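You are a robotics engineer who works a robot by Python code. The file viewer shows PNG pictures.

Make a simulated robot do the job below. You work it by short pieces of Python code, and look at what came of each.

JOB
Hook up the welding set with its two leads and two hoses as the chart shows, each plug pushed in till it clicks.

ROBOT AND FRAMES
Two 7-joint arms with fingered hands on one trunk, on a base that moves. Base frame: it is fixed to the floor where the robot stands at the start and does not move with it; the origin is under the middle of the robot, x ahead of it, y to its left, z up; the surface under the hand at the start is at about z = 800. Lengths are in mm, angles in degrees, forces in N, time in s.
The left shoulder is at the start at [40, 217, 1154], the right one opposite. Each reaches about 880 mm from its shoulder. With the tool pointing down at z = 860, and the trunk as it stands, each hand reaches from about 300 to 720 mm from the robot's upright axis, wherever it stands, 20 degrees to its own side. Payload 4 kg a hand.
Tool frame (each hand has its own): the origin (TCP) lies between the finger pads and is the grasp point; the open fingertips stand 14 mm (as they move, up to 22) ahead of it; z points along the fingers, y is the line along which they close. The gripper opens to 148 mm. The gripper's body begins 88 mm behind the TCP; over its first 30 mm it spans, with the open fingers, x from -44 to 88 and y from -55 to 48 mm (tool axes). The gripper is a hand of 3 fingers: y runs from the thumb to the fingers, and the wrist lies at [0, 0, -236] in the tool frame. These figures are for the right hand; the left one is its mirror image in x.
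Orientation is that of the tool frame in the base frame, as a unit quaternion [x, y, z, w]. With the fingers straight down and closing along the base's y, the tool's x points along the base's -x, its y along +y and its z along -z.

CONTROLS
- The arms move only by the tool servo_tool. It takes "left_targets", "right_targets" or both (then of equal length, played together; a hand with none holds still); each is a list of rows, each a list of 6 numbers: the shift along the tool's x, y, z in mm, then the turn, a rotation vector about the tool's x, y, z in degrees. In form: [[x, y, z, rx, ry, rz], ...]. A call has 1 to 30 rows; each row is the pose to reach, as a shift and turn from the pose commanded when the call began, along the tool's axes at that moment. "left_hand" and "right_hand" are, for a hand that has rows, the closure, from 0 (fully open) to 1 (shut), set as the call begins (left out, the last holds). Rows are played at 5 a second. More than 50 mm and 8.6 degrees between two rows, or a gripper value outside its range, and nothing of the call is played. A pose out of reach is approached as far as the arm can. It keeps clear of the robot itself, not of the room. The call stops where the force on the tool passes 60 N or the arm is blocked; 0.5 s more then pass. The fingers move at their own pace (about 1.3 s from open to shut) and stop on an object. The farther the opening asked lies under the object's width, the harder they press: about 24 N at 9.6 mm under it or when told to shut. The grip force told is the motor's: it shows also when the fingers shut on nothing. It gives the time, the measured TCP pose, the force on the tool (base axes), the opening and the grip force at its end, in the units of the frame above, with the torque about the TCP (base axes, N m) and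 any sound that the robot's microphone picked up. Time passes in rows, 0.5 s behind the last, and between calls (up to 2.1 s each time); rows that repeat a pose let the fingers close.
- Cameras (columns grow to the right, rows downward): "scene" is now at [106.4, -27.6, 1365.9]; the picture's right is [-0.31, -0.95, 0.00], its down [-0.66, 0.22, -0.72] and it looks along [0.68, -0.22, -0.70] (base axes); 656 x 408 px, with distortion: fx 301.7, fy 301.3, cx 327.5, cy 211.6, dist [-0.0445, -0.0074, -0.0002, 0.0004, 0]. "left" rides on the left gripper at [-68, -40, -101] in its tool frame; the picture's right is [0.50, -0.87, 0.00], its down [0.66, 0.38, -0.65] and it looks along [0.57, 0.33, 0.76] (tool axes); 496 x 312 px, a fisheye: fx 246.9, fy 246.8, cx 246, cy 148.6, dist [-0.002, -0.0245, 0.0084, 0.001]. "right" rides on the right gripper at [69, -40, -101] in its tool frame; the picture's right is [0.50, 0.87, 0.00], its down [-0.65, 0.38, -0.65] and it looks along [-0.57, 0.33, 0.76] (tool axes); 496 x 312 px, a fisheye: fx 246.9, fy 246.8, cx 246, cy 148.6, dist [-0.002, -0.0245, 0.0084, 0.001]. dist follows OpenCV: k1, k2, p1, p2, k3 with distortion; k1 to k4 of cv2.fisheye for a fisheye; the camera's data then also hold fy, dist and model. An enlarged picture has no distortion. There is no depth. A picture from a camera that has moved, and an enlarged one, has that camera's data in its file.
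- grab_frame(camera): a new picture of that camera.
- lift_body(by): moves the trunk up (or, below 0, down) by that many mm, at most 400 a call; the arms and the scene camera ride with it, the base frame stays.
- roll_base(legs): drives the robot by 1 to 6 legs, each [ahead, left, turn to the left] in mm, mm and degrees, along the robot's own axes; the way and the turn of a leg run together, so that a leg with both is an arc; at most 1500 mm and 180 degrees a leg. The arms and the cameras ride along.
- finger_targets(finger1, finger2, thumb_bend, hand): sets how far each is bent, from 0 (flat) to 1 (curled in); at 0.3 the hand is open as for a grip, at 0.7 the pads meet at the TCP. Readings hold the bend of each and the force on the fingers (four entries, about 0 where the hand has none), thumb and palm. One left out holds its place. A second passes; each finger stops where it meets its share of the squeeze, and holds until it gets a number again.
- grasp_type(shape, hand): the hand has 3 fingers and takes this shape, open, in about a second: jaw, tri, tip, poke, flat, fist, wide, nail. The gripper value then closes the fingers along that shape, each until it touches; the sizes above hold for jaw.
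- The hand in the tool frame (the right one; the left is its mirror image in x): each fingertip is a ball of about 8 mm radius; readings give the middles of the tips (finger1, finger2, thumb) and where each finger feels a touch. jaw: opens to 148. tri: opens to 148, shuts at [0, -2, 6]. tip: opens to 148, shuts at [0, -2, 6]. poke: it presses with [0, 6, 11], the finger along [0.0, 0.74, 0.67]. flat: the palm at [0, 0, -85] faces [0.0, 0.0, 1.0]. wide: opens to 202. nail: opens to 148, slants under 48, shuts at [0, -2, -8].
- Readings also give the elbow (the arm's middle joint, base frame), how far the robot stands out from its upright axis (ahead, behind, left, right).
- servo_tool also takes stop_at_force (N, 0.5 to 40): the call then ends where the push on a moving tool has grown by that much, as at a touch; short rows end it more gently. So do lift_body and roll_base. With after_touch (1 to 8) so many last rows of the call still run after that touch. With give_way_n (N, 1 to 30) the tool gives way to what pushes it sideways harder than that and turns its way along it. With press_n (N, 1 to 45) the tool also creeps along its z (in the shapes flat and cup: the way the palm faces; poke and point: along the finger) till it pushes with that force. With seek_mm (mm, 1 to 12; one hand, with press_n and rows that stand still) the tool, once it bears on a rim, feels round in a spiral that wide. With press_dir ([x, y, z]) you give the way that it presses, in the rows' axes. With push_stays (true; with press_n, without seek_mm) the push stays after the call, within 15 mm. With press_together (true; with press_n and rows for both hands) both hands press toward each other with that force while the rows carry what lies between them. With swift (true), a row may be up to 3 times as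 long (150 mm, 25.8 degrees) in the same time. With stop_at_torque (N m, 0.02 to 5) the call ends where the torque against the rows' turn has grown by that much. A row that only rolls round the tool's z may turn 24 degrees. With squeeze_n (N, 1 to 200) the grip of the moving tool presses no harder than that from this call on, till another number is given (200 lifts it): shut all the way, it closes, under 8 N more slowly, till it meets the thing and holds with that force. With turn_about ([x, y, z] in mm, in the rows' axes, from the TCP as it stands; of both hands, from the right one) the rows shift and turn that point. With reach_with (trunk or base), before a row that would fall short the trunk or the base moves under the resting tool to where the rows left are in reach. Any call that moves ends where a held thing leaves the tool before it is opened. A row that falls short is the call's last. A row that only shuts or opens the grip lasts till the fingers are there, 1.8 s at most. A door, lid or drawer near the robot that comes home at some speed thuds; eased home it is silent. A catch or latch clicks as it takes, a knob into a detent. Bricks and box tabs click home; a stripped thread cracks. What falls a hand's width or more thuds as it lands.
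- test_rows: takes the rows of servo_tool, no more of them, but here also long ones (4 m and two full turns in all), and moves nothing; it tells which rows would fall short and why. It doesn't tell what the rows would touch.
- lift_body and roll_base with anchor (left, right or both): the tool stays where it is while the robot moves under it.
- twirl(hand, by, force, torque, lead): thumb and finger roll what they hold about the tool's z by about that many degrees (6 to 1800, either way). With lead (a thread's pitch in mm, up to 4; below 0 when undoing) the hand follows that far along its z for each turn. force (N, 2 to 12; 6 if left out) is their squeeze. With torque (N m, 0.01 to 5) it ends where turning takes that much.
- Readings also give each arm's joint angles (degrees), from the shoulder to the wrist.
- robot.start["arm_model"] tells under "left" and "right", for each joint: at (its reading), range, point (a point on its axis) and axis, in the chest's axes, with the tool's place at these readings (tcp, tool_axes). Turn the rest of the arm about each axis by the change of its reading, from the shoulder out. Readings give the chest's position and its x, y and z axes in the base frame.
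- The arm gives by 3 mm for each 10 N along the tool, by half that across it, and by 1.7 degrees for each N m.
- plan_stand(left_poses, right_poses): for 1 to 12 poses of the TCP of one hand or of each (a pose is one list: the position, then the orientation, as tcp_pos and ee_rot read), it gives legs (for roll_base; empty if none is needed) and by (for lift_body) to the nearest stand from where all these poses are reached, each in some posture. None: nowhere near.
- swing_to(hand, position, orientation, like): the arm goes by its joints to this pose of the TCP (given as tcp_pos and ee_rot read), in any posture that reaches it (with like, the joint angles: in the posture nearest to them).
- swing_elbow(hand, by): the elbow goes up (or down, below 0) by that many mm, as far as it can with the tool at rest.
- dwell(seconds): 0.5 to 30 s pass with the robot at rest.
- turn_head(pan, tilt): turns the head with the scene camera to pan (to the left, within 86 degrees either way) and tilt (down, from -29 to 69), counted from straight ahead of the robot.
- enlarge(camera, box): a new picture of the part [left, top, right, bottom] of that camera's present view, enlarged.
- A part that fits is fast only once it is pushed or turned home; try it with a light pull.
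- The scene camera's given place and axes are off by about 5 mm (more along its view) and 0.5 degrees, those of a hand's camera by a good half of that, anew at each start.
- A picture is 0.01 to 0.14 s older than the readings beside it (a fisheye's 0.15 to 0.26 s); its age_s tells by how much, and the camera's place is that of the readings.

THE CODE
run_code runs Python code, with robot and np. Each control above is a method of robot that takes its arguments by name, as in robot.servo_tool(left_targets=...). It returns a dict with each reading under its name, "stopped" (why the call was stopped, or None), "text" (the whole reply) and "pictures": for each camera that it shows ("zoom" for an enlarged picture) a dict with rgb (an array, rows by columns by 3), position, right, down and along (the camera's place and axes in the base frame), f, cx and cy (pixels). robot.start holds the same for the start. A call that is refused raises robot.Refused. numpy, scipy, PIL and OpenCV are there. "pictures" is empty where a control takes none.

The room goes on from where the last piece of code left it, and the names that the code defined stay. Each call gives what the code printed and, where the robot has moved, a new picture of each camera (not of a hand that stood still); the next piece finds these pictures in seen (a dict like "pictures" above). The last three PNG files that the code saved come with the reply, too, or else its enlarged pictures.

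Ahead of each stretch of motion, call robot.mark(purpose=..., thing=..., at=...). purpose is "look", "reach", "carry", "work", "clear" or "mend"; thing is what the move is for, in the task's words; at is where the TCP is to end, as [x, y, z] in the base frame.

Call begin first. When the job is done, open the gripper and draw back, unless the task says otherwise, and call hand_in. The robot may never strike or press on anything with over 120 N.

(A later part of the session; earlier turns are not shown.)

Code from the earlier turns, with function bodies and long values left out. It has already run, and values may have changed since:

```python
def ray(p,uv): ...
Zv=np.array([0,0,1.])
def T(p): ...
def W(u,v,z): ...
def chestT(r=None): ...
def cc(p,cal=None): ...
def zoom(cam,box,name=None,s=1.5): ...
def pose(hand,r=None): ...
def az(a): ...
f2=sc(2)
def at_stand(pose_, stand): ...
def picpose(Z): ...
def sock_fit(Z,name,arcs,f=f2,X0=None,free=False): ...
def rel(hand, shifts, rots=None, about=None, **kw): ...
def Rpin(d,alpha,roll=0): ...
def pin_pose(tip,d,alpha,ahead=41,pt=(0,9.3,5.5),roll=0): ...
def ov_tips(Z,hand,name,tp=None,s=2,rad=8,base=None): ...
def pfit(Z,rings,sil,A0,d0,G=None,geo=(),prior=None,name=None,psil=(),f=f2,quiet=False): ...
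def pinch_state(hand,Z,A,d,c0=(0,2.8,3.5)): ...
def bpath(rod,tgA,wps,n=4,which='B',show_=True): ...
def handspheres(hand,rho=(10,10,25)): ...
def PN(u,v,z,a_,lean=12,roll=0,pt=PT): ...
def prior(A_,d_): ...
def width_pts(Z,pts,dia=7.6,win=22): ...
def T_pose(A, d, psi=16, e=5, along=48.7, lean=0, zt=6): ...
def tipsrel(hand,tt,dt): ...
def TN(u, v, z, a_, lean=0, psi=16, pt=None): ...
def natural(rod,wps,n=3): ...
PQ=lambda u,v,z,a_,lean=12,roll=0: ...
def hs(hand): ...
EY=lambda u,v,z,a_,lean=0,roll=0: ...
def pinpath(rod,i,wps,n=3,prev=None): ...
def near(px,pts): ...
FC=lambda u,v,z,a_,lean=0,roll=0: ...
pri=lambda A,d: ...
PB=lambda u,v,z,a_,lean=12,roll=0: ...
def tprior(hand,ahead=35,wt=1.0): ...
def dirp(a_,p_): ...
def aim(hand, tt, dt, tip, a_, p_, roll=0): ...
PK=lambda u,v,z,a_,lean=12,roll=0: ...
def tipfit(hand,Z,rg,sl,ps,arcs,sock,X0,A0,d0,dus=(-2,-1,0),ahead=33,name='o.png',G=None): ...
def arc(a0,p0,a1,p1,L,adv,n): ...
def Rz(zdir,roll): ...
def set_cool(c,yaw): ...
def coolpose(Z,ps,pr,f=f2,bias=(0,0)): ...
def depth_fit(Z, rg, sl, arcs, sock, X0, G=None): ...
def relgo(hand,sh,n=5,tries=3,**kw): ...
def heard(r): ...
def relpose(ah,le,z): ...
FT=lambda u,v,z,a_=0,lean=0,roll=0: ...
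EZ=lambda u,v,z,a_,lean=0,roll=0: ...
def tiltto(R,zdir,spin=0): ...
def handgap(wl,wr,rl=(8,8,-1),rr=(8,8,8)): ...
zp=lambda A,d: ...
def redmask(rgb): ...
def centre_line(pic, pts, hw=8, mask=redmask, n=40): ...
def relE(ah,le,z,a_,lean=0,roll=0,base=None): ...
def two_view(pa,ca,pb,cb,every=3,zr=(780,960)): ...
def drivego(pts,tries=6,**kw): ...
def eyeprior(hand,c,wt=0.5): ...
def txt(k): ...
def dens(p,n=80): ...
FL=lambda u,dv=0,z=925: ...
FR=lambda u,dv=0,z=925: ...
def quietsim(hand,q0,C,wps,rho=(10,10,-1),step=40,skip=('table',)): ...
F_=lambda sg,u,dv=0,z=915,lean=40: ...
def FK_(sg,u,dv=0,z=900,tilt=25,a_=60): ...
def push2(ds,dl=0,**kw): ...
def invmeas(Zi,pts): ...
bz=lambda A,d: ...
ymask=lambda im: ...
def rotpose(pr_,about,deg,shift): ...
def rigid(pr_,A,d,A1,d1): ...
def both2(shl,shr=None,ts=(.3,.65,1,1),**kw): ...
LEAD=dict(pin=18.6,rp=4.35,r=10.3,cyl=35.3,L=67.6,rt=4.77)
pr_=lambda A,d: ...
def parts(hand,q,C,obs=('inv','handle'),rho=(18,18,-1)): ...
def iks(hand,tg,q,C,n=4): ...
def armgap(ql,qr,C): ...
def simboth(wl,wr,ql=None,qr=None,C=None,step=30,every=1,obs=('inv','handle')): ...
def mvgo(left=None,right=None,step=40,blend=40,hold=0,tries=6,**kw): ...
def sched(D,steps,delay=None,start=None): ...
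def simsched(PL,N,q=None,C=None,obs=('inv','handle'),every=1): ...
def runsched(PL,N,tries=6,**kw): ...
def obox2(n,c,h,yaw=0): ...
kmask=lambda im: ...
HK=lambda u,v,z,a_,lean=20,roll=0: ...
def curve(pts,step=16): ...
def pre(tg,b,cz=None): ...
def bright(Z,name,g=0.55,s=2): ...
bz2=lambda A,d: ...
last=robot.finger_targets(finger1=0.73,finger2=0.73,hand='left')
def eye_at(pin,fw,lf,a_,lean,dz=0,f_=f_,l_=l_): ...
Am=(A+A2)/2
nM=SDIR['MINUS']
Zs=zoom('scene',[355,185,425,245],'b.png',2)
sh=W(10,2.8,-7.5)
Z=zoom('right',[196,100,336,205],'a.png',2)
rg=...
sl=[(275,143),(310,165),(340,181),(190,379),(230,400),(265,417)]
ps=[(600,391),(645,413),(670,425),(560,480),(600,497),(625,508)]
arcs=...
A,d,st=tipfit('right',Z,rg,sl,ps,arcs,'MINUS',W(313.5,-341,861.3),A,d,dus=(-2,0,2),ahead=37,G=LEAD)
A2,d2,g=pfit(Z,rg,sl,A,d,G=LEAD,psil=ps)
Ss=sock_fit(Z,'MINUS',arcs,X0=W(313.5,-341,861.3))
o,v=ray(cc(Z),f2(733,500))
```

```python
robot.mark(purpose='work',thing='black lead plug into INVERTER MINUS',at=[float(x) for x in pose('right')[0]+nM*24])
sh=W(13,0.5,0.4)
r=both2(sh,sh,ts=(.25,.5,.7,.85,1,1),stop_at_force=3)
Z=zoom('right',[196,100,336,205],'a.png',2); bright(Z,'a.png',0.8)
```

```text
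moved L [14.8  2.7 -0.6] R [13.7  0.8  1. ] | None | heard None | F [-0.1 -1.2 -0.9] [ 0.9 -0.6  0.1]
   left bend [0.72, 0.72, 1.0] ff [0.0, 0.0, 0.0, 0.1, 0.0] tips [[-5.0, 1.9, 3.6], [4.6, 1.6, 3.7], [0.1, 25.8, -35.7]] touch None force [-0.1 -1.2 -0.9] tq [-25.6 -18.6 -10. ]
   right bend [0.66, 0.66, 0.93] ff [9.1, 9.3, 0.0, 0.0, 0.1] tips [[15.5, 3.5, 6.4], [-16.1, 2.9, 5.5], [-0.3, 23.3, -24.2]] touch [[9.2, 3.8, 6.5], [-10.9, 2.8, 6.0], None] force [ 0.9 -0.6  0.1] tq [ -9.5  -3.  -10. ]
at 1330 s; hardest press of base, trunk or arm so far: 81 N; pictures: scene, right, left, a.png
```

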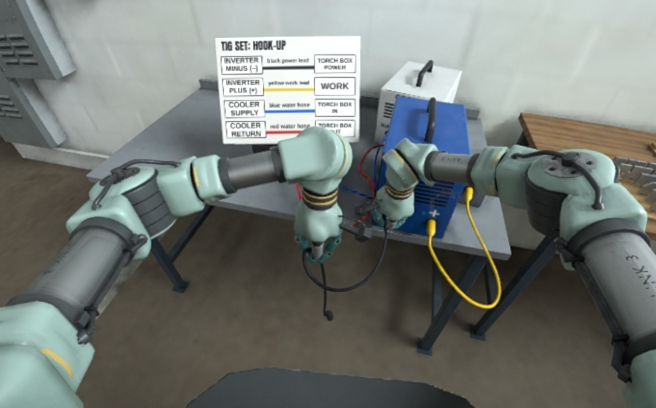

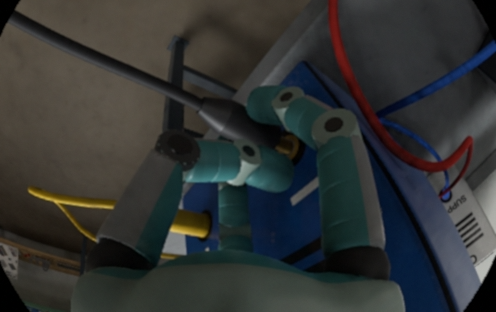

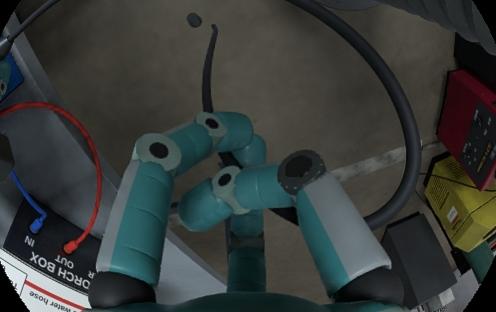

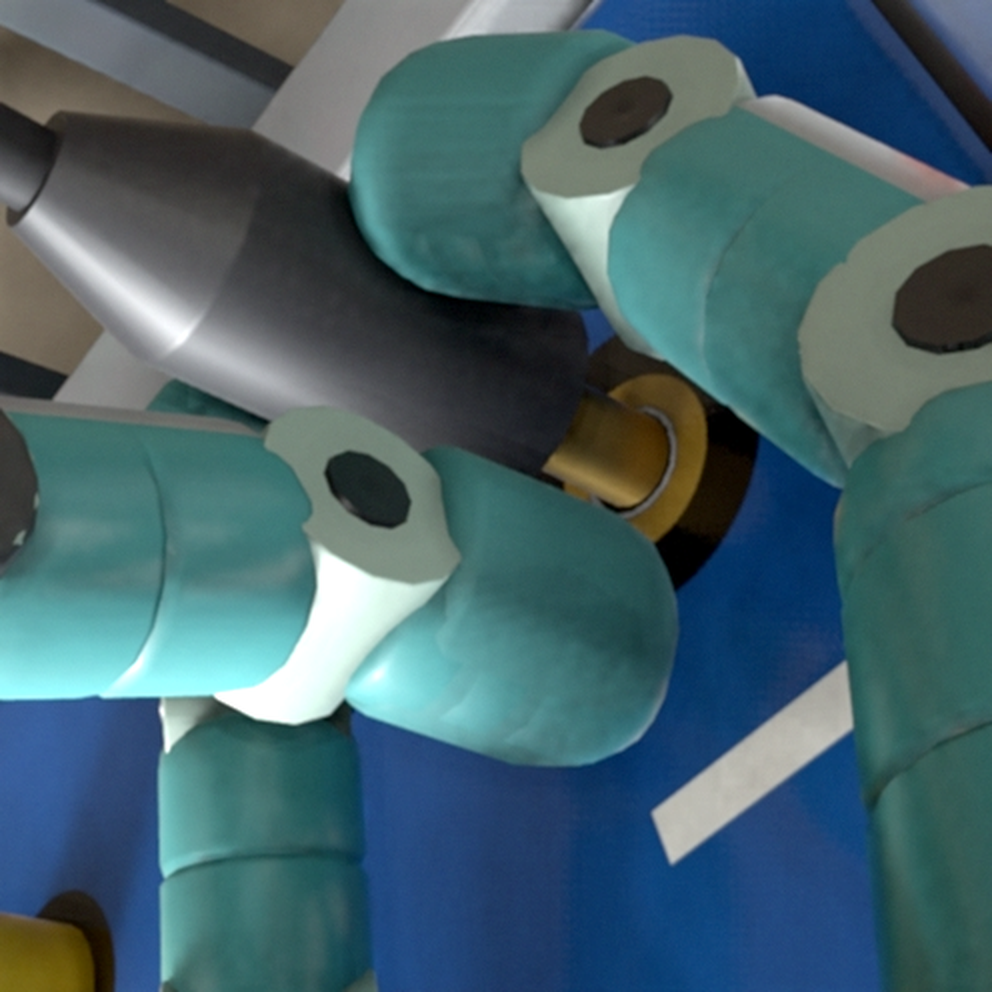

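```python
sh=W(11.5,0,1.2)
r=both2(sh,sh,ts=(.2,.4,.6,.8,.9,1,1,1),stop_at_force=6.5)
Z=zoom('right',[196,100,336,205],'a.png',2); bright(Z,'a.png',0.8)
print(parts('right',np.array(last['right_joint angles']),chestT(last),rho=(17,17,-1)))
```

```text
moved L [ 4.6 -2.  -0.6] R [ 3.1  0.5 -0.3] | stopped in row 4 (left hand): the held thing left the tool; the commanded pose is now the measured one | heard None | F [-0.5 -0.7  0.5] [-0.1 -1.  -0.9]
   left bend [0.72, 0.72, 1.0] ff [0.0, 0.0, 0.1, 0.1, 0.1] tips [[-5.0, 1.9, 3.6], [4.6, 1.6, 3.7], [0.5, 27.3, -33.6]] touch None force [-0.5 -0.7  0.5] tq [-28.1  22.6 -10. ]
   right bend [0.66, 0.67, 0.92] ff [9.8, 9.9, 0.0, 0.1, 0.0] tips [[15.5, 3.2, 5.6], [-15.3, 0.3, 4.6], [-0.3, 23.3, -24.2]] touch [[11.4, 2.9, 5.5], [-9.9, 2.0, 5.2], None] force [-0.1 -1.  -0.9] tq [ 22.1  -3.5 -10. ]
{'finger': 8, 'thumb': 17, 'body': 23, 'wrist': 48, 'fore': 57}
at 1336 s; hardest press of base, trunk or arm so far: 81 N; pictures: scene, right, left, a.png
```

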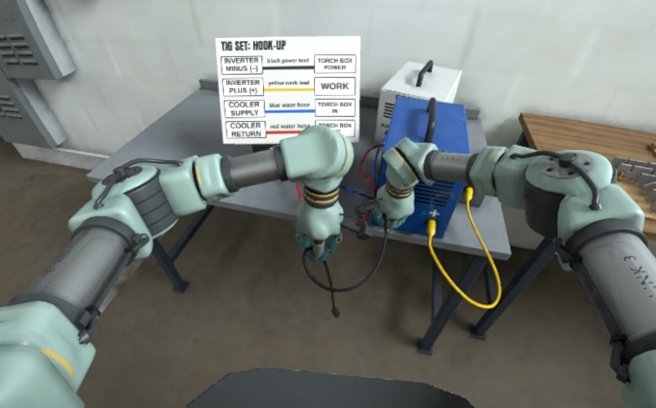

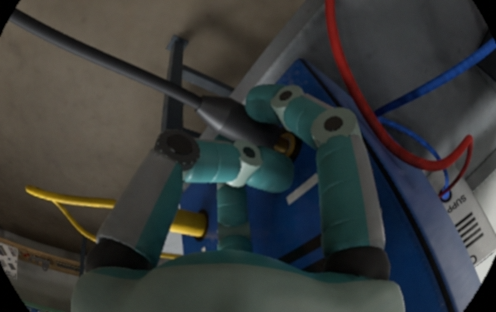

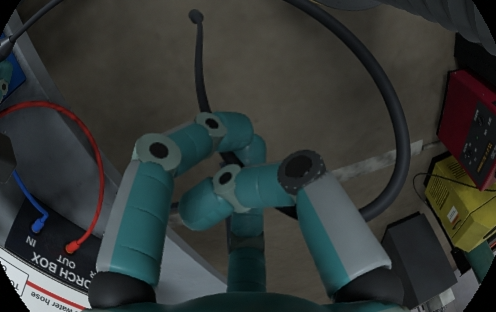

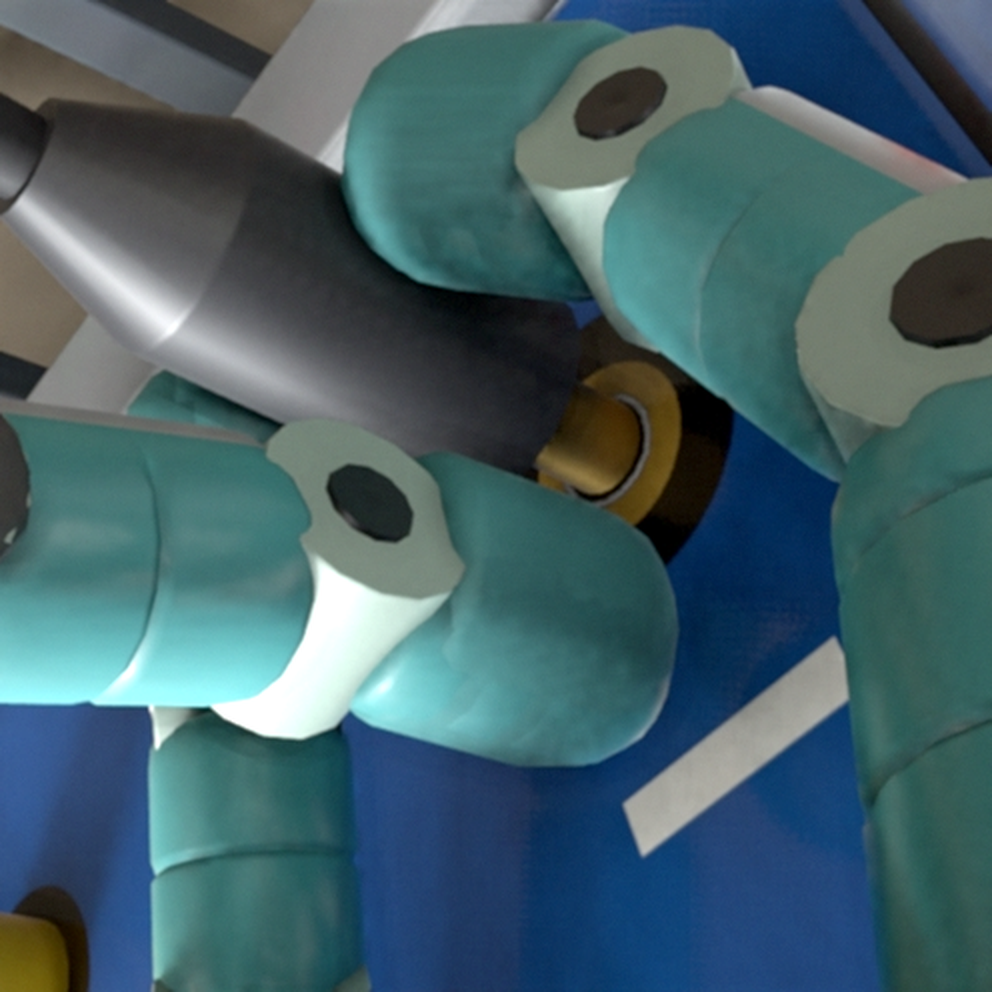

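```python
rg={'face':[(573,312),(579,345),(574,388),(557,432),(534,470)],'cone':[(247,180),(232,228),(205,282),(172,326),(150,348)],'tail':[(47,108),(46,143),(31,180),(10,208)]}
sl=[(265,132),(300,154),(335,174),(180,367),(225,392),(270,417)]; ps=[(590,388),(610,398),(550,473),(570,485)]
arcs={30.2:[(600,318),(722,400),(733,440),(722,485),(697,527),(670,560)],18:[(600,370),(635,362),(670,385),(682,425),(670,480),(640,520)],10.4:[(632,402),(644,430),(638,465),(612,495)]}
Ss=sock_fit(Z,'MINUS',arcs,X0=W(314.3,-341,861.3)); Sf=sock_fit(Z,'MINUS',arcs,X0=W(314.3,-341,861.3),free=True)
def thru(S_,n_):
    l_=np.cross(Zv,n_)
    def f(A,d):
        X=A-d*((A-S_)@n_)/(d@n_); return [2*(X-S_)@l_,2*(X-S_)[2]]
    return f
A,d,g=pfit(Z,rg,sl,Ss+nM*5,nM,G=LEAD,psil=ps,prior=thru(Ss,nM),name='o.png'); print('depth',(A-Ss)@nM); st=pinch_state('right',Z,A,d,c0=np.array(last['right_touch'][:2],float).mean(0))
A2,d2,g=pfit(Z,rg,sl,Ss+nM*5,nM,G=LEAD,psil=ps); print(T(A2-Ss))
```

```text
socket [ 314.3 -345.   857.1] rms 0.39
socket [ 314.7 -345.1  856.8] rms 0.39
pfit rms 0.24 tip [ 319.4 -344.9  857.3] az -0.4 pitch 3.9 {}
depth 5.08081865611245
  in hand: tip [-6.7 40.2 12.9] a_rel 8.0 yaw -7.3 ahead 39.1 pivot [-1.7  1.8  7.5]
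pfit rms 0.21 tip [ 319.9 -345.   856.6] az -0.1 pitch 3.9 {}
[ 5.6 -0.1 -0.5]
at 1336 s; hardest press of base, trunk or arm so far: 81 N; pictures: o.png
```

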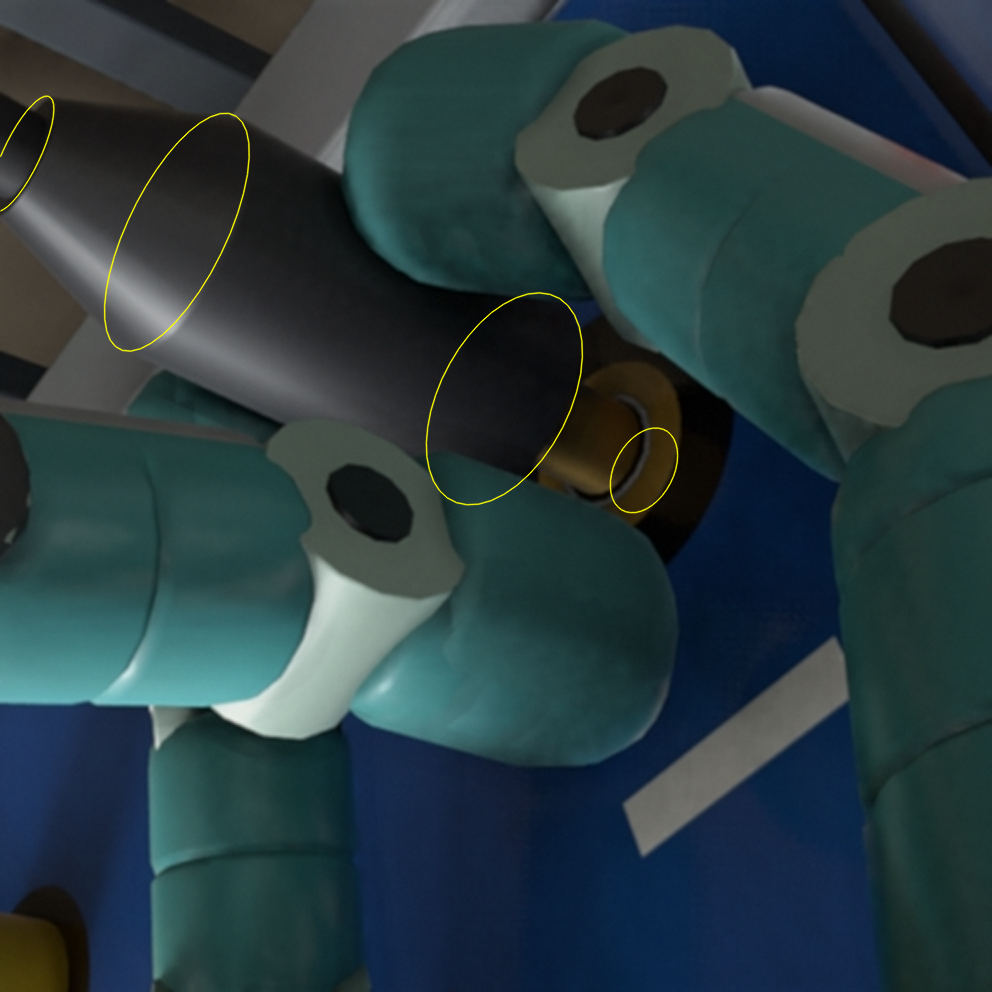

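```python
r=rel('right',[W(0.5,0,1.5),W(2,0,2.6),W(4,0,2.6),W(6,0,2.4),W(7.5,0,2.3),W(8.5,0,2.3),W(8.5,0,2.3),W(8.5,0,2.3)],stop_at_force=6.5)
Z=zoom('right',[196,100,336,205],'a.png',2); bright(Z,'a.png',0.8)
print(parts('right',np.array(last['right_joint angles']),chestT(last),rho=(17,17,-1)))
```

```text
moved [8.5 0.8 1.5] | None | heard None | F [-3.6  0.1 -1.2]
   right bend [0.66, 0.68, 0.93] ff [9.2, 9.2, 0.1, 0.0, 0.0] tips [[16.2, 1.8, 6.2], [-15.1, -1.7, 5.3], [-0.3, 23.3, -24.2]] touch [[10.7, 1.7, 6.1], [-10.0, -0.1, 5.8], None] force [-4.8  0.6 -0.6] tq [23.1 59.7 10. ]
{'finger': 0, 'thumb': 9, 'body': 15, 'wrist': 40, 'fore': 51}
at 1342 s; hardest press of base, trunk or arm so far: 81 N; pictures: scene, right, a.png
```

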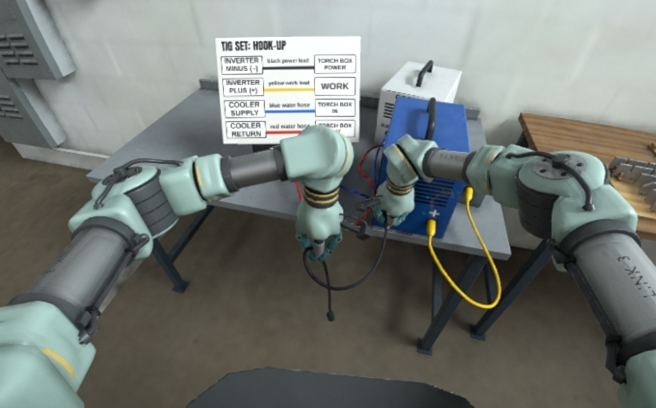

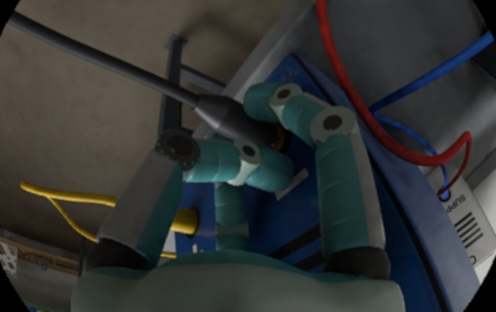

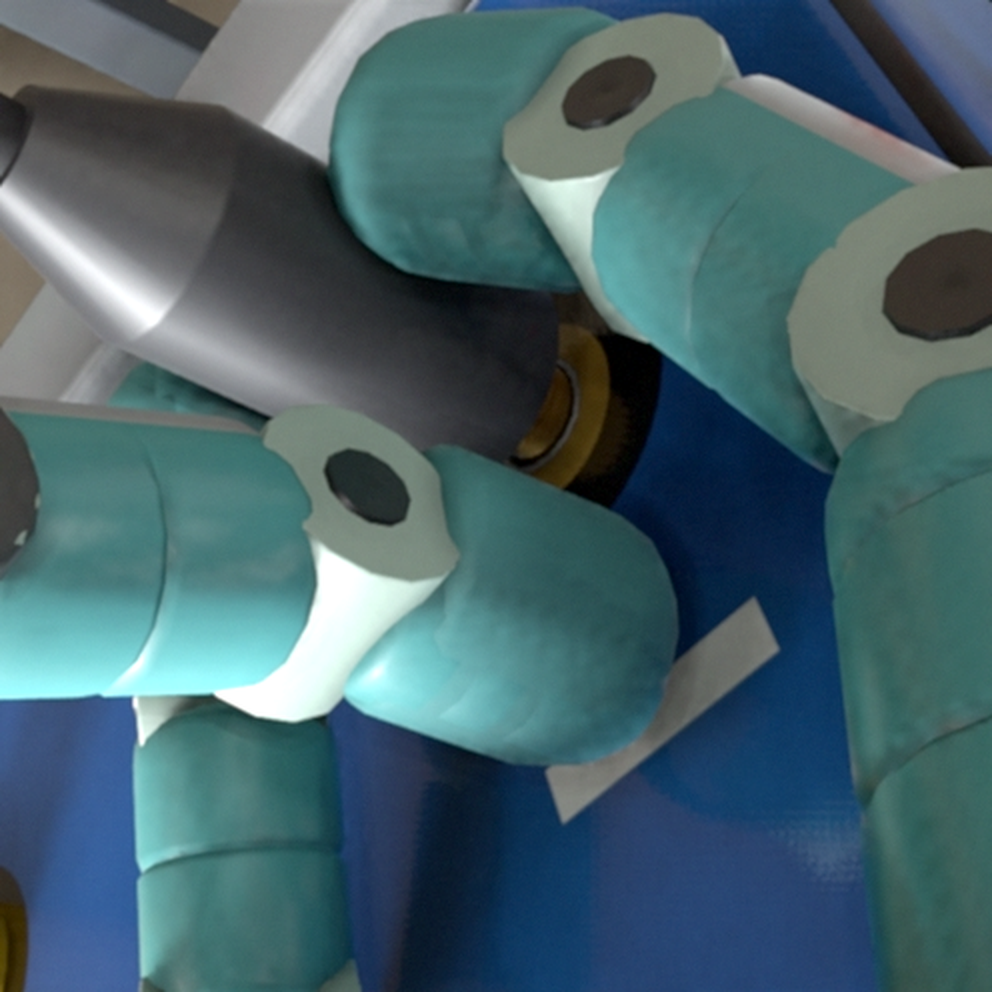

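```python
rg={'face':[(553,297),(559,330),(553,375),(535,420),(510,457)],'cone':[(234,175),(218,225),(192,277),(160,320),(135,340)],'tail':[(27,97),(26,130),(12,165)]}
sl=[(250,120),(285,142),(320,162),(165,365),(215,391),(265,416)]
arcs={30.2:[(662,360),(657,405),(638,460),(610,503)],18:[(565,324),(595,340),(609,380),(600,435),(570,484)],10.4:[(562,365),(574,390),(568,425),(545,455)]}
Ss=sock_fit(Z,'MINUS',arcs,X0=W(314.3,-341,861.3))
A,d,g=pfit(Z,rg,sl,Ss+nM*11,nM,G=LEAD,prior=thru(Ss,nM),name='o.png'); print('depth',(A-Ss)@nM); st=pinch_state('right',Z,A,d,c0=np.array(last['right_touch'][:2],float).mean(0))
P,R=pose('right'); print('tail in tool',R.inv().apply(A-d*67.6-P))
```

```text
socket [ 314.3 -343.7  857.8] rms 0.26
pfit rms 0.20 tip [ 324.5 -344.   857.7] az -2.4 pitch -0.5 {}
depth 10.187084171347914
  in hand: tip [-7.1 36.8 14.3] a_rel 12.2 yaw -9.6 ahead 37.7 pivot [-0.9  0.5  6.3]
tail in tool [  3.7 -27.9  -0.4]
at 1342 s; hardest press of base, trunk or arm so far: 81 N; pictures: o.png
```

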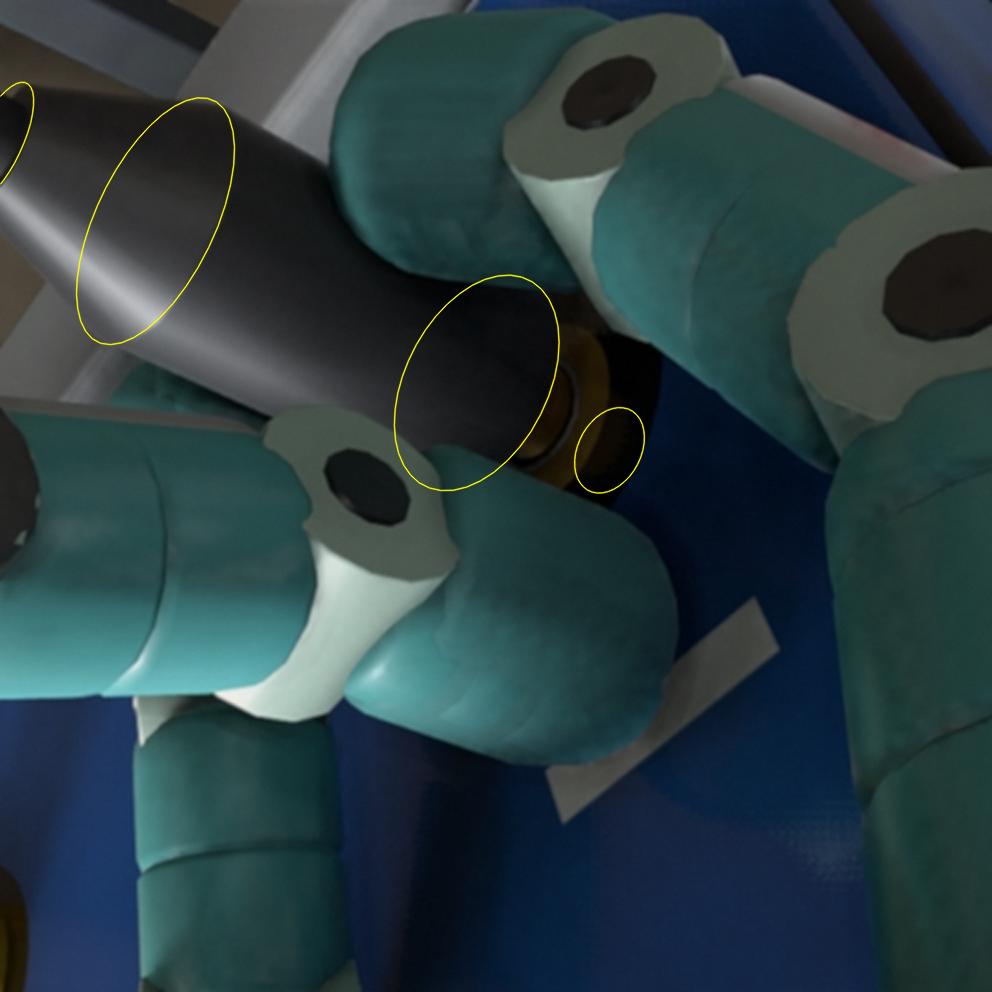

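```python
r=rel('right',[W(1.2,-0.8,0),W(2.4,-1.3,0),W(3.6,-1.4,0),W(3.6,-1.4,0),W(3.6,-1.4,0)],stop_at_force=4.5)
Z=zoom('right',[196,100,336,205],'a.png',2); bright(Z,'a.png',0.8)
```

```text
moved [-0.4  0.2 -0.1] | stopped in row 2 (left hand): the held thing left the tool; the commanded pose is now the measured one | heard None | F [-2.1  0.7 -1. ]
   right bend [0.66, 0.68, 0.92] ff [9.5, 9.7, 0.0, 0.0, 0.0] tips [[16.2, 1.8, 6.2], [-15.1, -1.7, 5.3], [-0.3, 23.3, -24.2]] touch [[11.0, 2.0, 6.4], [-10.0, -0.3, 5.7], None] force [-2.1  0.7 -1. ] tq [  5.5 -50.7  20. ]
at 1348 s; hardest press of base, trunk or arm so far: 81 N; pictures: scene, a.png
```

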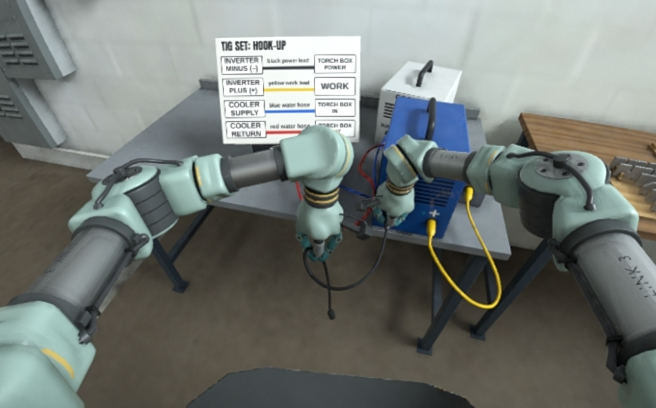

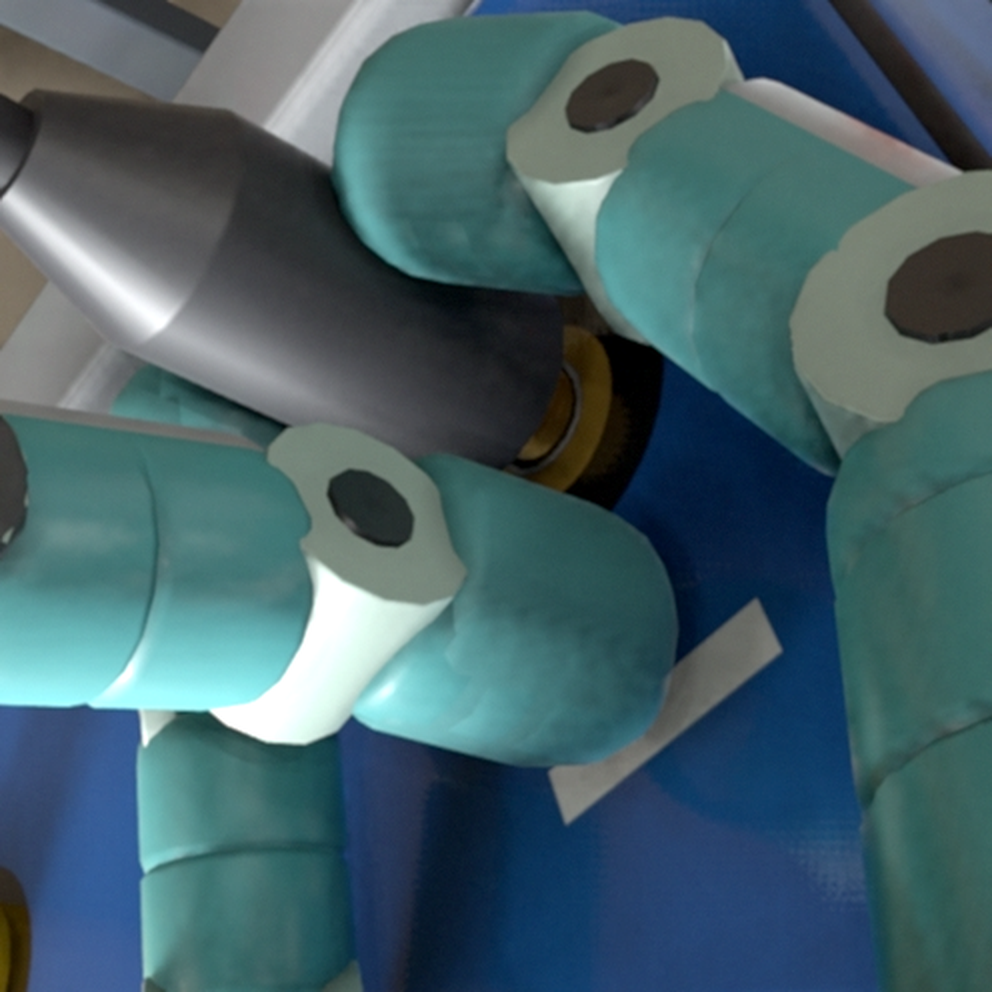

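```python
def relretry(hand,goal,n=3,hold=2,tries=4,**kw):
    P0=pose(hand)[0]; rem=np.array(goal,float)
    for k in range(tries):
        r=rel(hand,[rem*t for t in list(np.linspace(0,1,n+1)[1:])+[1]*hold],**kw)
        if not r['stopped'] or 'left the tool' not in r['stopped']: break
        rem=P0+goal-pose(hand)[0]
    return r
r=relretry('right',W(4.5,-1.4,0),stop_at_force=6)
Z=zoom('right',[196,100,336,205],'a.png',2); bright(Z,'a.png',0.8)
```

```text
moved [ 1.  -0.4  1.7] | None | heard None | F [-7.8 -0.4 -0.2]
   right bend [0.66, 0.68, 0.92] ff [9.2, 9.6, 0.0, 0.0, 0.0] tips [[16.6, 1.5, 5.0], [-15.1, -1.7, 5.3], [-0.3, 23.3, -24.2]] touch [[11.7, 1.4, 4.7], [-8.8, -0.7, 4.6], None] force [-7.8 -0.2 -0.1] tq [ 27.6 -54.2  30. ]
at 1351 s; hardest press of base, trunk or arm so far: 81 N; pictures: scene, a.png
```

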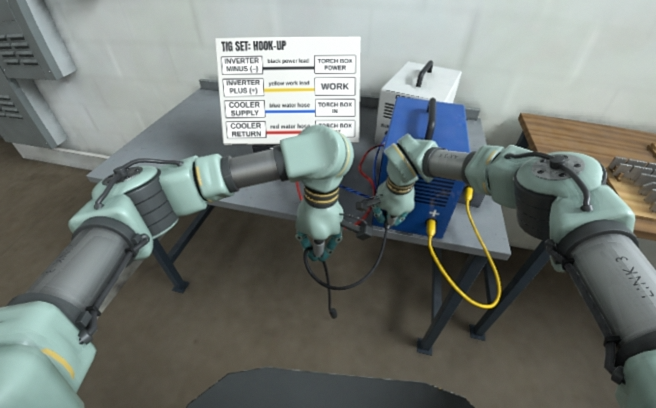

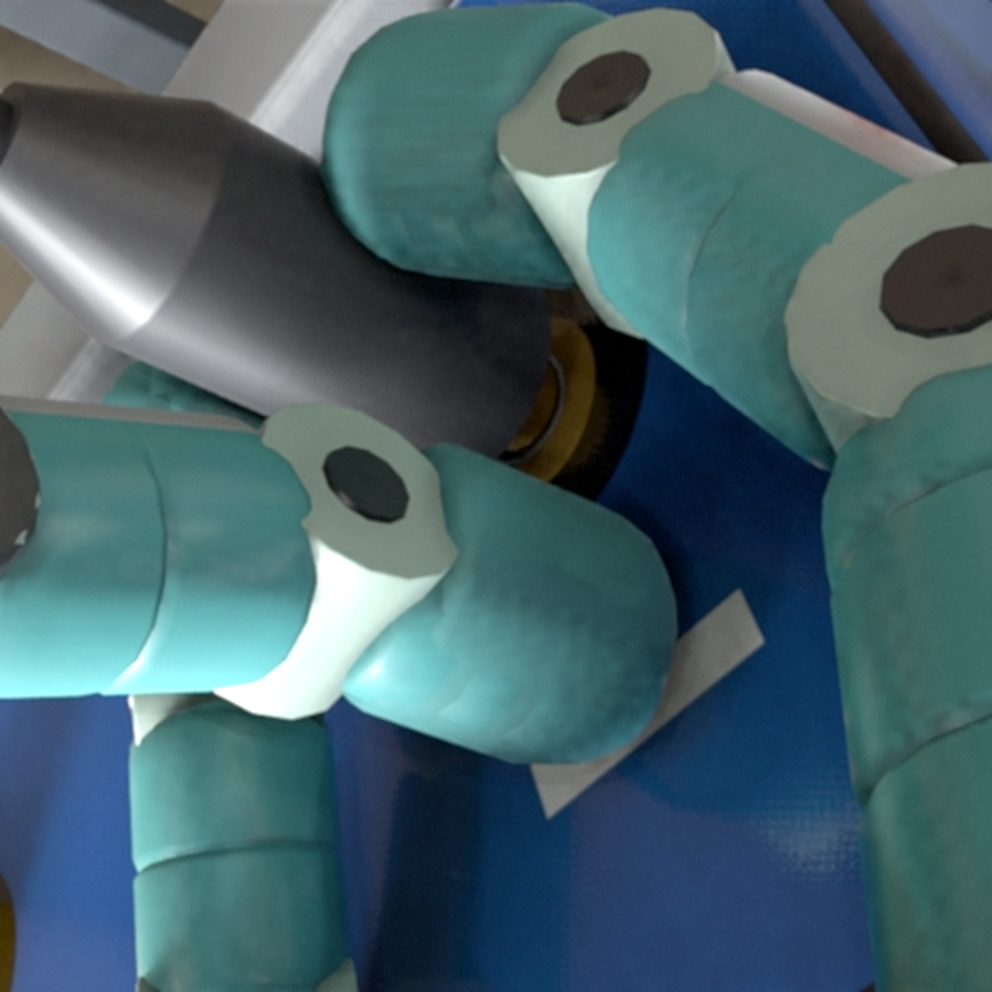

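```python
r=relretry('right',W(-4,0,0),n=2,hold=1)
last=robot.finger_targets(finger1=0.62,finger2=0.62,hand='right'); hs('right')
Z=zoom('right',[176,90,326,205],'a.png',2); bright(Z,'a.png',0.8)
```

```text
moved [-1.8 -0.2 -1.9] | stopped in row 3 (left hand): the held thing left the tool; the commanded pose is now the measured one | heard None | F [-1.7 -0.4 -0.5]
   right bend [0.66, 0.68, 0.93] ff [9.9, 9.6, 0.1, 0.0, 0.0] tips [[17.0, 2.7, 5.8], [-15.3, 0.3, 5.2], [-0.3, 23.3, -24.2]] touch [[11.0, 2.0, 5.7], [-10.0, 1.3, 5.7], None] force [-1.7 -0.4 -0.5] tq [ 3.5 22.1 10. ]
moved [-2.   0.1  2.7] | None | heard None | F [ 1.  -0.4 -2.3]
   right bend [0.66, 0.67, 0.93] ff [9.5, 9.4, 0.1, 0.0, 0.0] tips [[15.7, 4.0, 5.7], [-15.3, 1.0, 4.6], [-0.3, 23.3, -24.2]] touch [[11.2, 2.6, 6.0], [-9.0, 2.0, 5.8], None] force [ 1.  -0.4 -2.3] tq [ 19.1   6.  -30. ]
   right bend [0.62, 0.63, 0.92] ff [0.0, 5.4, 0.0, 0.1, 0.0] tips [[19.8, 10.0, 5.6], [-17.2, 11.8, 6.0], [-0.3, 23.3, -24.2]] touch [None, [-43.4, 35.6, -38.0], None] force [-3.8 -0.8  0.3] tq [ -31.7 -198.7 -180. ]
at 1360 s; hardest press of base, trunk or arm so far: 81 N; pictures: scene, right, a.png
```

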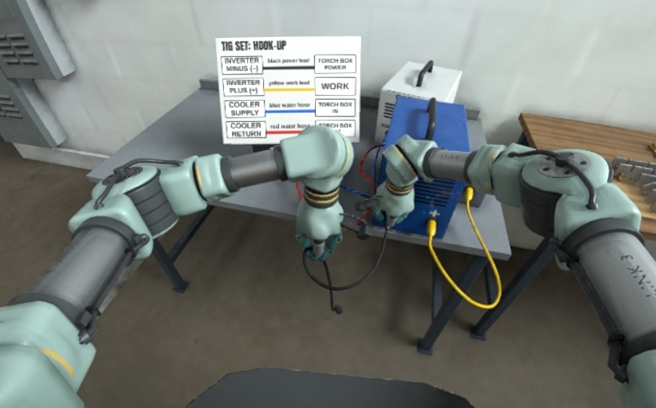

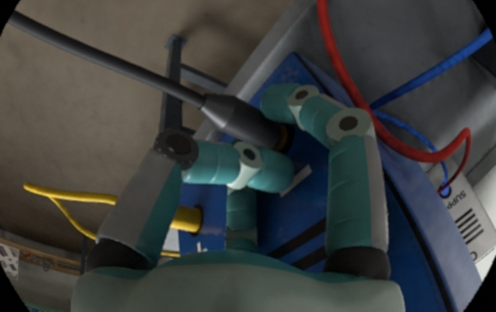

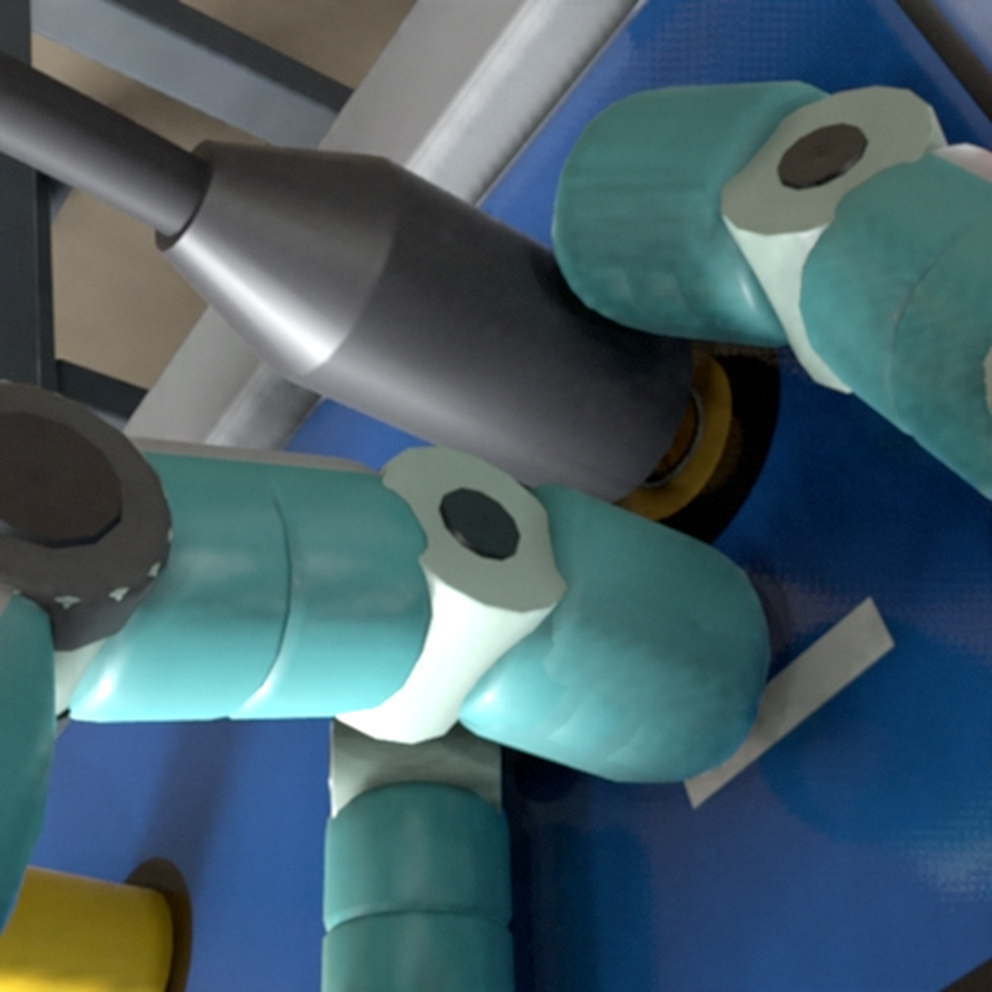

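```python
rg={'face':[(691,350),(693,385),(683,425),(660,465),(630,494)],'cone':[(400,205),(388,258),(362,315),(330,358),(303,375)],'tail':[(210,155),(210,185),(195,217),(175,243),(163,250)]}
sl=[(420,178),(470,205),(530,240),(330,398),(380,420),(425,440)]
arcs={30.2:[(779,370),(774,425),(750,485),(715,540)],18:[(705,353),(728,378),(731,425),(712,478),(675,514),(640,516)],10.4:[(693,395),(697,425),(682,462)]}
Ss=sock_fit(Z,'MINUS',arcs,X0=W(314.3,-341,861.3))
A,d,g=pfit(Z,rg,sl,Ss+nM*11,nM,G=LEAD,prior=thru(Ss,nM)); print('depth',(A-Ss)@nM)
P,R=pose('right'); tail=A-d*67.6; print('tail',T(tail),'in tool',R.inv().apply(tail-P))
# the fits lie about 1 mm right and 1.3 mm deeper than the touch points of this hand
Rn=Rpin(nM,22); tgt=(tail-Rn.apply([-0.7,7.5,4.3]),Rn)
print(T(tgt[0]-P),quietsim('right',np.array(last['right_joint angles']),chestT(last),[tgt],rho=(19,19,-1)))
```

```text
socket [ 314.2 -345.2  855.6] rms 0.35
pfit rms 0.22 tip [ 325.6 -345.4  855.8] az -1.6 pitch 0.5 {}
depth 11.336644536089123
tail [ 258.  -343.5  855.2] in tool [  1.2 -24.7   4.5]
[-31.7  -0.7  -8.5] (array([  88.9,   13.4, -120.6,   75.6, -125.8,   64.6, -112.8]), 0, 26, (26, 'inv', 'finger', 0))
at 1360 s; hardest press of base, trunk or arm so far: 81 N; pictures: none, as the robot has not moved
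```

```python
robot.mark(purpose='work',thing='black lead plug into INVERTER MINUS',at=[float(x) for x in tgt[0]])
Rm_=Rpin(az(3),16); mid=(P+W(-17,0,-4),Rm_)
r=mvgo(right=[mid,tgt],step=12,blend=8,hold=1); hs('right')
Z=zoom('right',[196,90,346,205],'a.png',2); bright(Z,'a.png',0.8)
```

```text
( stopped in row 1 (right hand): the held thing left the tool; the comma )
t 1363.5 stopped: None | base [-393. -360.] 10.3 | L [  68.8 -215.8  940.7] F [-0.5 -1.  -0.4] | R [ 251.2 -342.   855.8] F [ 0.7 -0.1 -0.5]
right at [ 251.2 -342.   855.8] err [ 1.7  0.8 -0.6] deg 0.2 q [89.4, 13.7, -121.0, 77.2, -126.8, 64.7, -111.1]
   right bend [0.62, 0.62, 0.92] ff [0.0, 0.1, 0.0, 0.0, 0.0] tips [[20.0, 11.2, 5.7], [-19.8, 11.4, 5.3], [-0.3, 23.3, -24.2]] touch None force [ 0.7 -0.1 -0.5] tq [  2.5 -41.2   0. ]
at 1365 s; hardest press of base, trunk or arm so far: 81 N; pictures: scene, right, a.png
```

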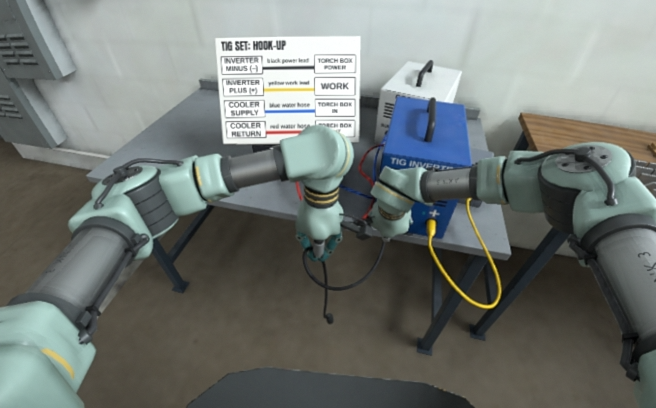

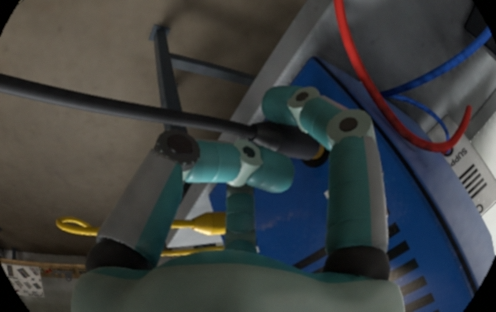

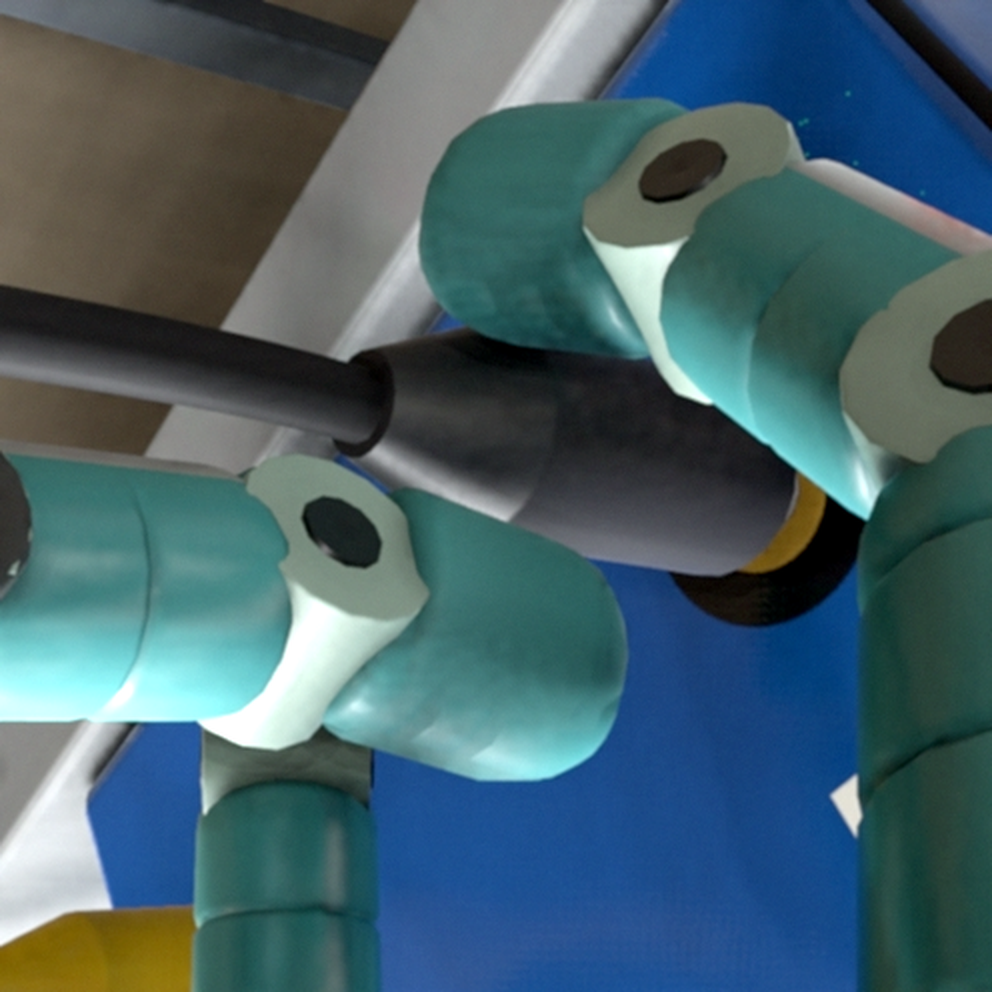

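```python
rg={'face':[(795,478),(791,510),(770,547),(745,569),(722,576)],'cone':[(556,410),(550,460),(530,500),(512,520)],'tail':[(381,355),(394,385),(391,420),(373,448),(353,456)]}
sl=[(600,560),(650,567),(700,574)]
arcs={30.2:[(672,575),(700,608),(750,627),(800,615),(840,575)],18:[(825,500),(812,540),(785,566),(752,573)]}
Ss=sock_fit(Z,'MINUS',arcs,X0=W(314.3,-341,861.3))
A,d,g=pfit(Z,rg,sl,Ss+nM*11,nM,G=LEAD,prior=thru(Ss,nM),name='o.png'); print('depth',(A-Ss)@nM)
P,R=pose('right'); tail=A-d*67.6; print('tail',T(tail),'in tool',R.inv().apply(tail-P))
```

```text
socket [ 314.4 -344.4  858.1] rms 0.30
pfit rms 0.13 tip [ 326.  -344.7  858.4] az -1.4 pitch 1.6 {}
depth 11.60429919575872
tail [ 258.4 -343.1  856.6] in tool [-1.1  7.   2. ]
at 1365 s; hardest press of base, trunk or arm so far: 81 N; pictures: o.png
```

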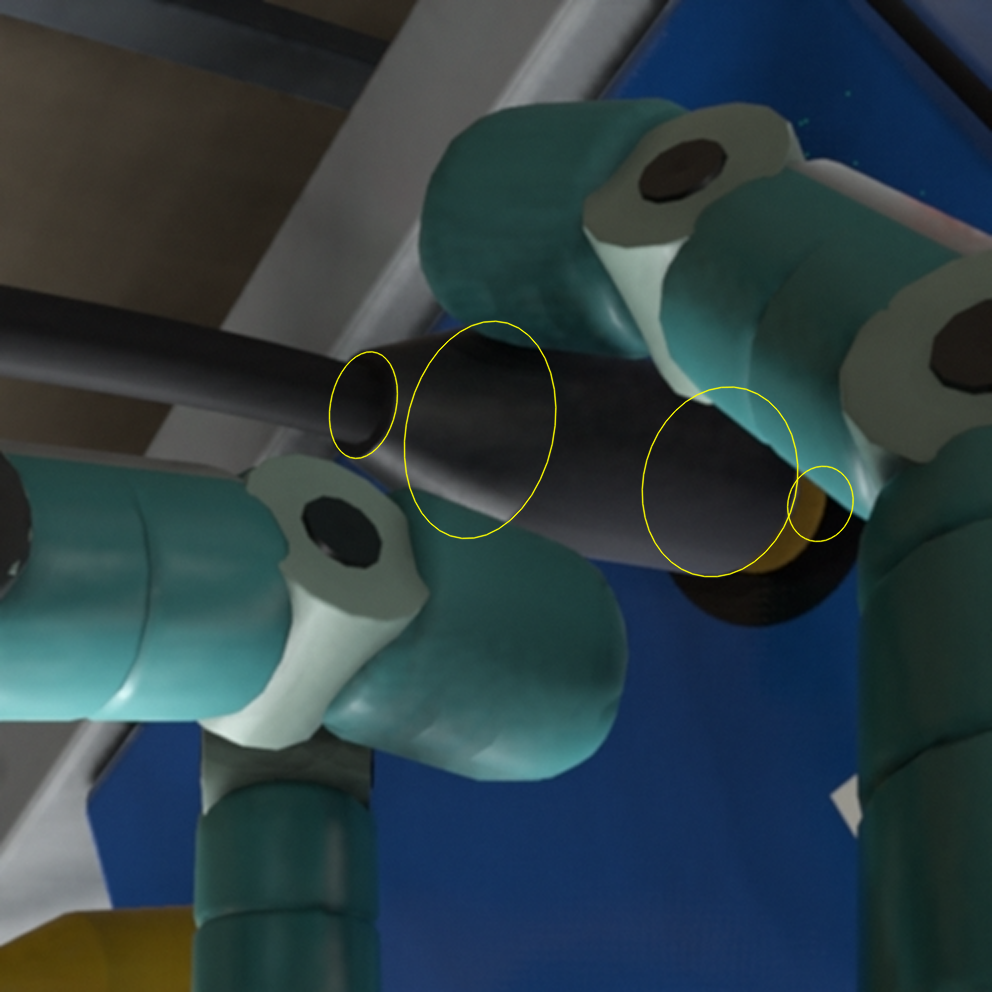

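```python
r=relretry('right',W(-0.7,0,1.9),n=1,hold=1)
last=robot.finger_targets(finger1=0.9,finger2=0.9,hand='right'); hs('right')
r=rel('right',[nM*s for s in (3,6,9,11,13,13)],stop_at_force=20)
Z=zoom('right',[196,90,346,205],'a.png',2); bright(Z,'a.png',0.8)
```

```text
moved [-1.5  0.9  1.4] | stopped in row 2 (left hand): the held thing left the tool; the commanded pose is now the measured one | heard None | F [0.2 0.4 0.2]
   right bend [0.62, 0.62, 0.93] ff [0.0, 0.1, 0.0, 0.0, 0.1] tips [[20.0, 11.2, 5.7], [-19.8, 11.4, 5.3], [-0.3, 23.3, -24.2]] touch None force [0.2 0.4 0.2] tq [  0.5  31.6 -10. ]
moved [-0.8 -2.1  1.1] | None | heard None | F [ 0.3  0.4 -0.6]
   right bend [0.62, 0.62, 0.93] ff [0.0, 0.1, 0.1, 0.0, 0.0] tips [[20.0, 11.2, 5.7], [-19.8, 11.4, 5.3], [-0.3, 23.3, -24.2]] touch None force [ 0.3  0.4 -0.6] tq [ -3.    9.5 -10. ]
   right bend [0.7, 0.71, 0.96] ff [7.0, 6.1, 0.0, 0.0, 0.1] tips [[11.5, 3.7, 2.0], [-10.4, 4.3, 0.9], [0.0, 22.9, -24.9]] touch [[6.9, 6.0, 1.2], [-3.8, 5.2, 1.3], None] force [4.6 0.3 0.3] tq [ 40.6 -29.1  20. ]
moved [ 0.3 -0.   0.2] | stopped in row 2 (left hand): the held thing left the tool; the commanded pose is now the measured one | heard None | F [2.2 1.1 0.9]
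   right bend [0.7, 0.71, 0.97] ff [7.2, 6.5, 0.1, 0.0, 0.0] tips [[11.2, 3.0, 1.0], [-9.6, 2.7, 1.2], [0.0, 22.9, -24.9]] touch [[5.5, 4.8, 1.3], [-5.2, 5.0, 1.6], None] force [2.2 1.1 0.9] tq [19.1  6.  20. ]
at 1375 s; hardest press of base, trunk or arm so far: 81 N; pictures: scene, a.png
```

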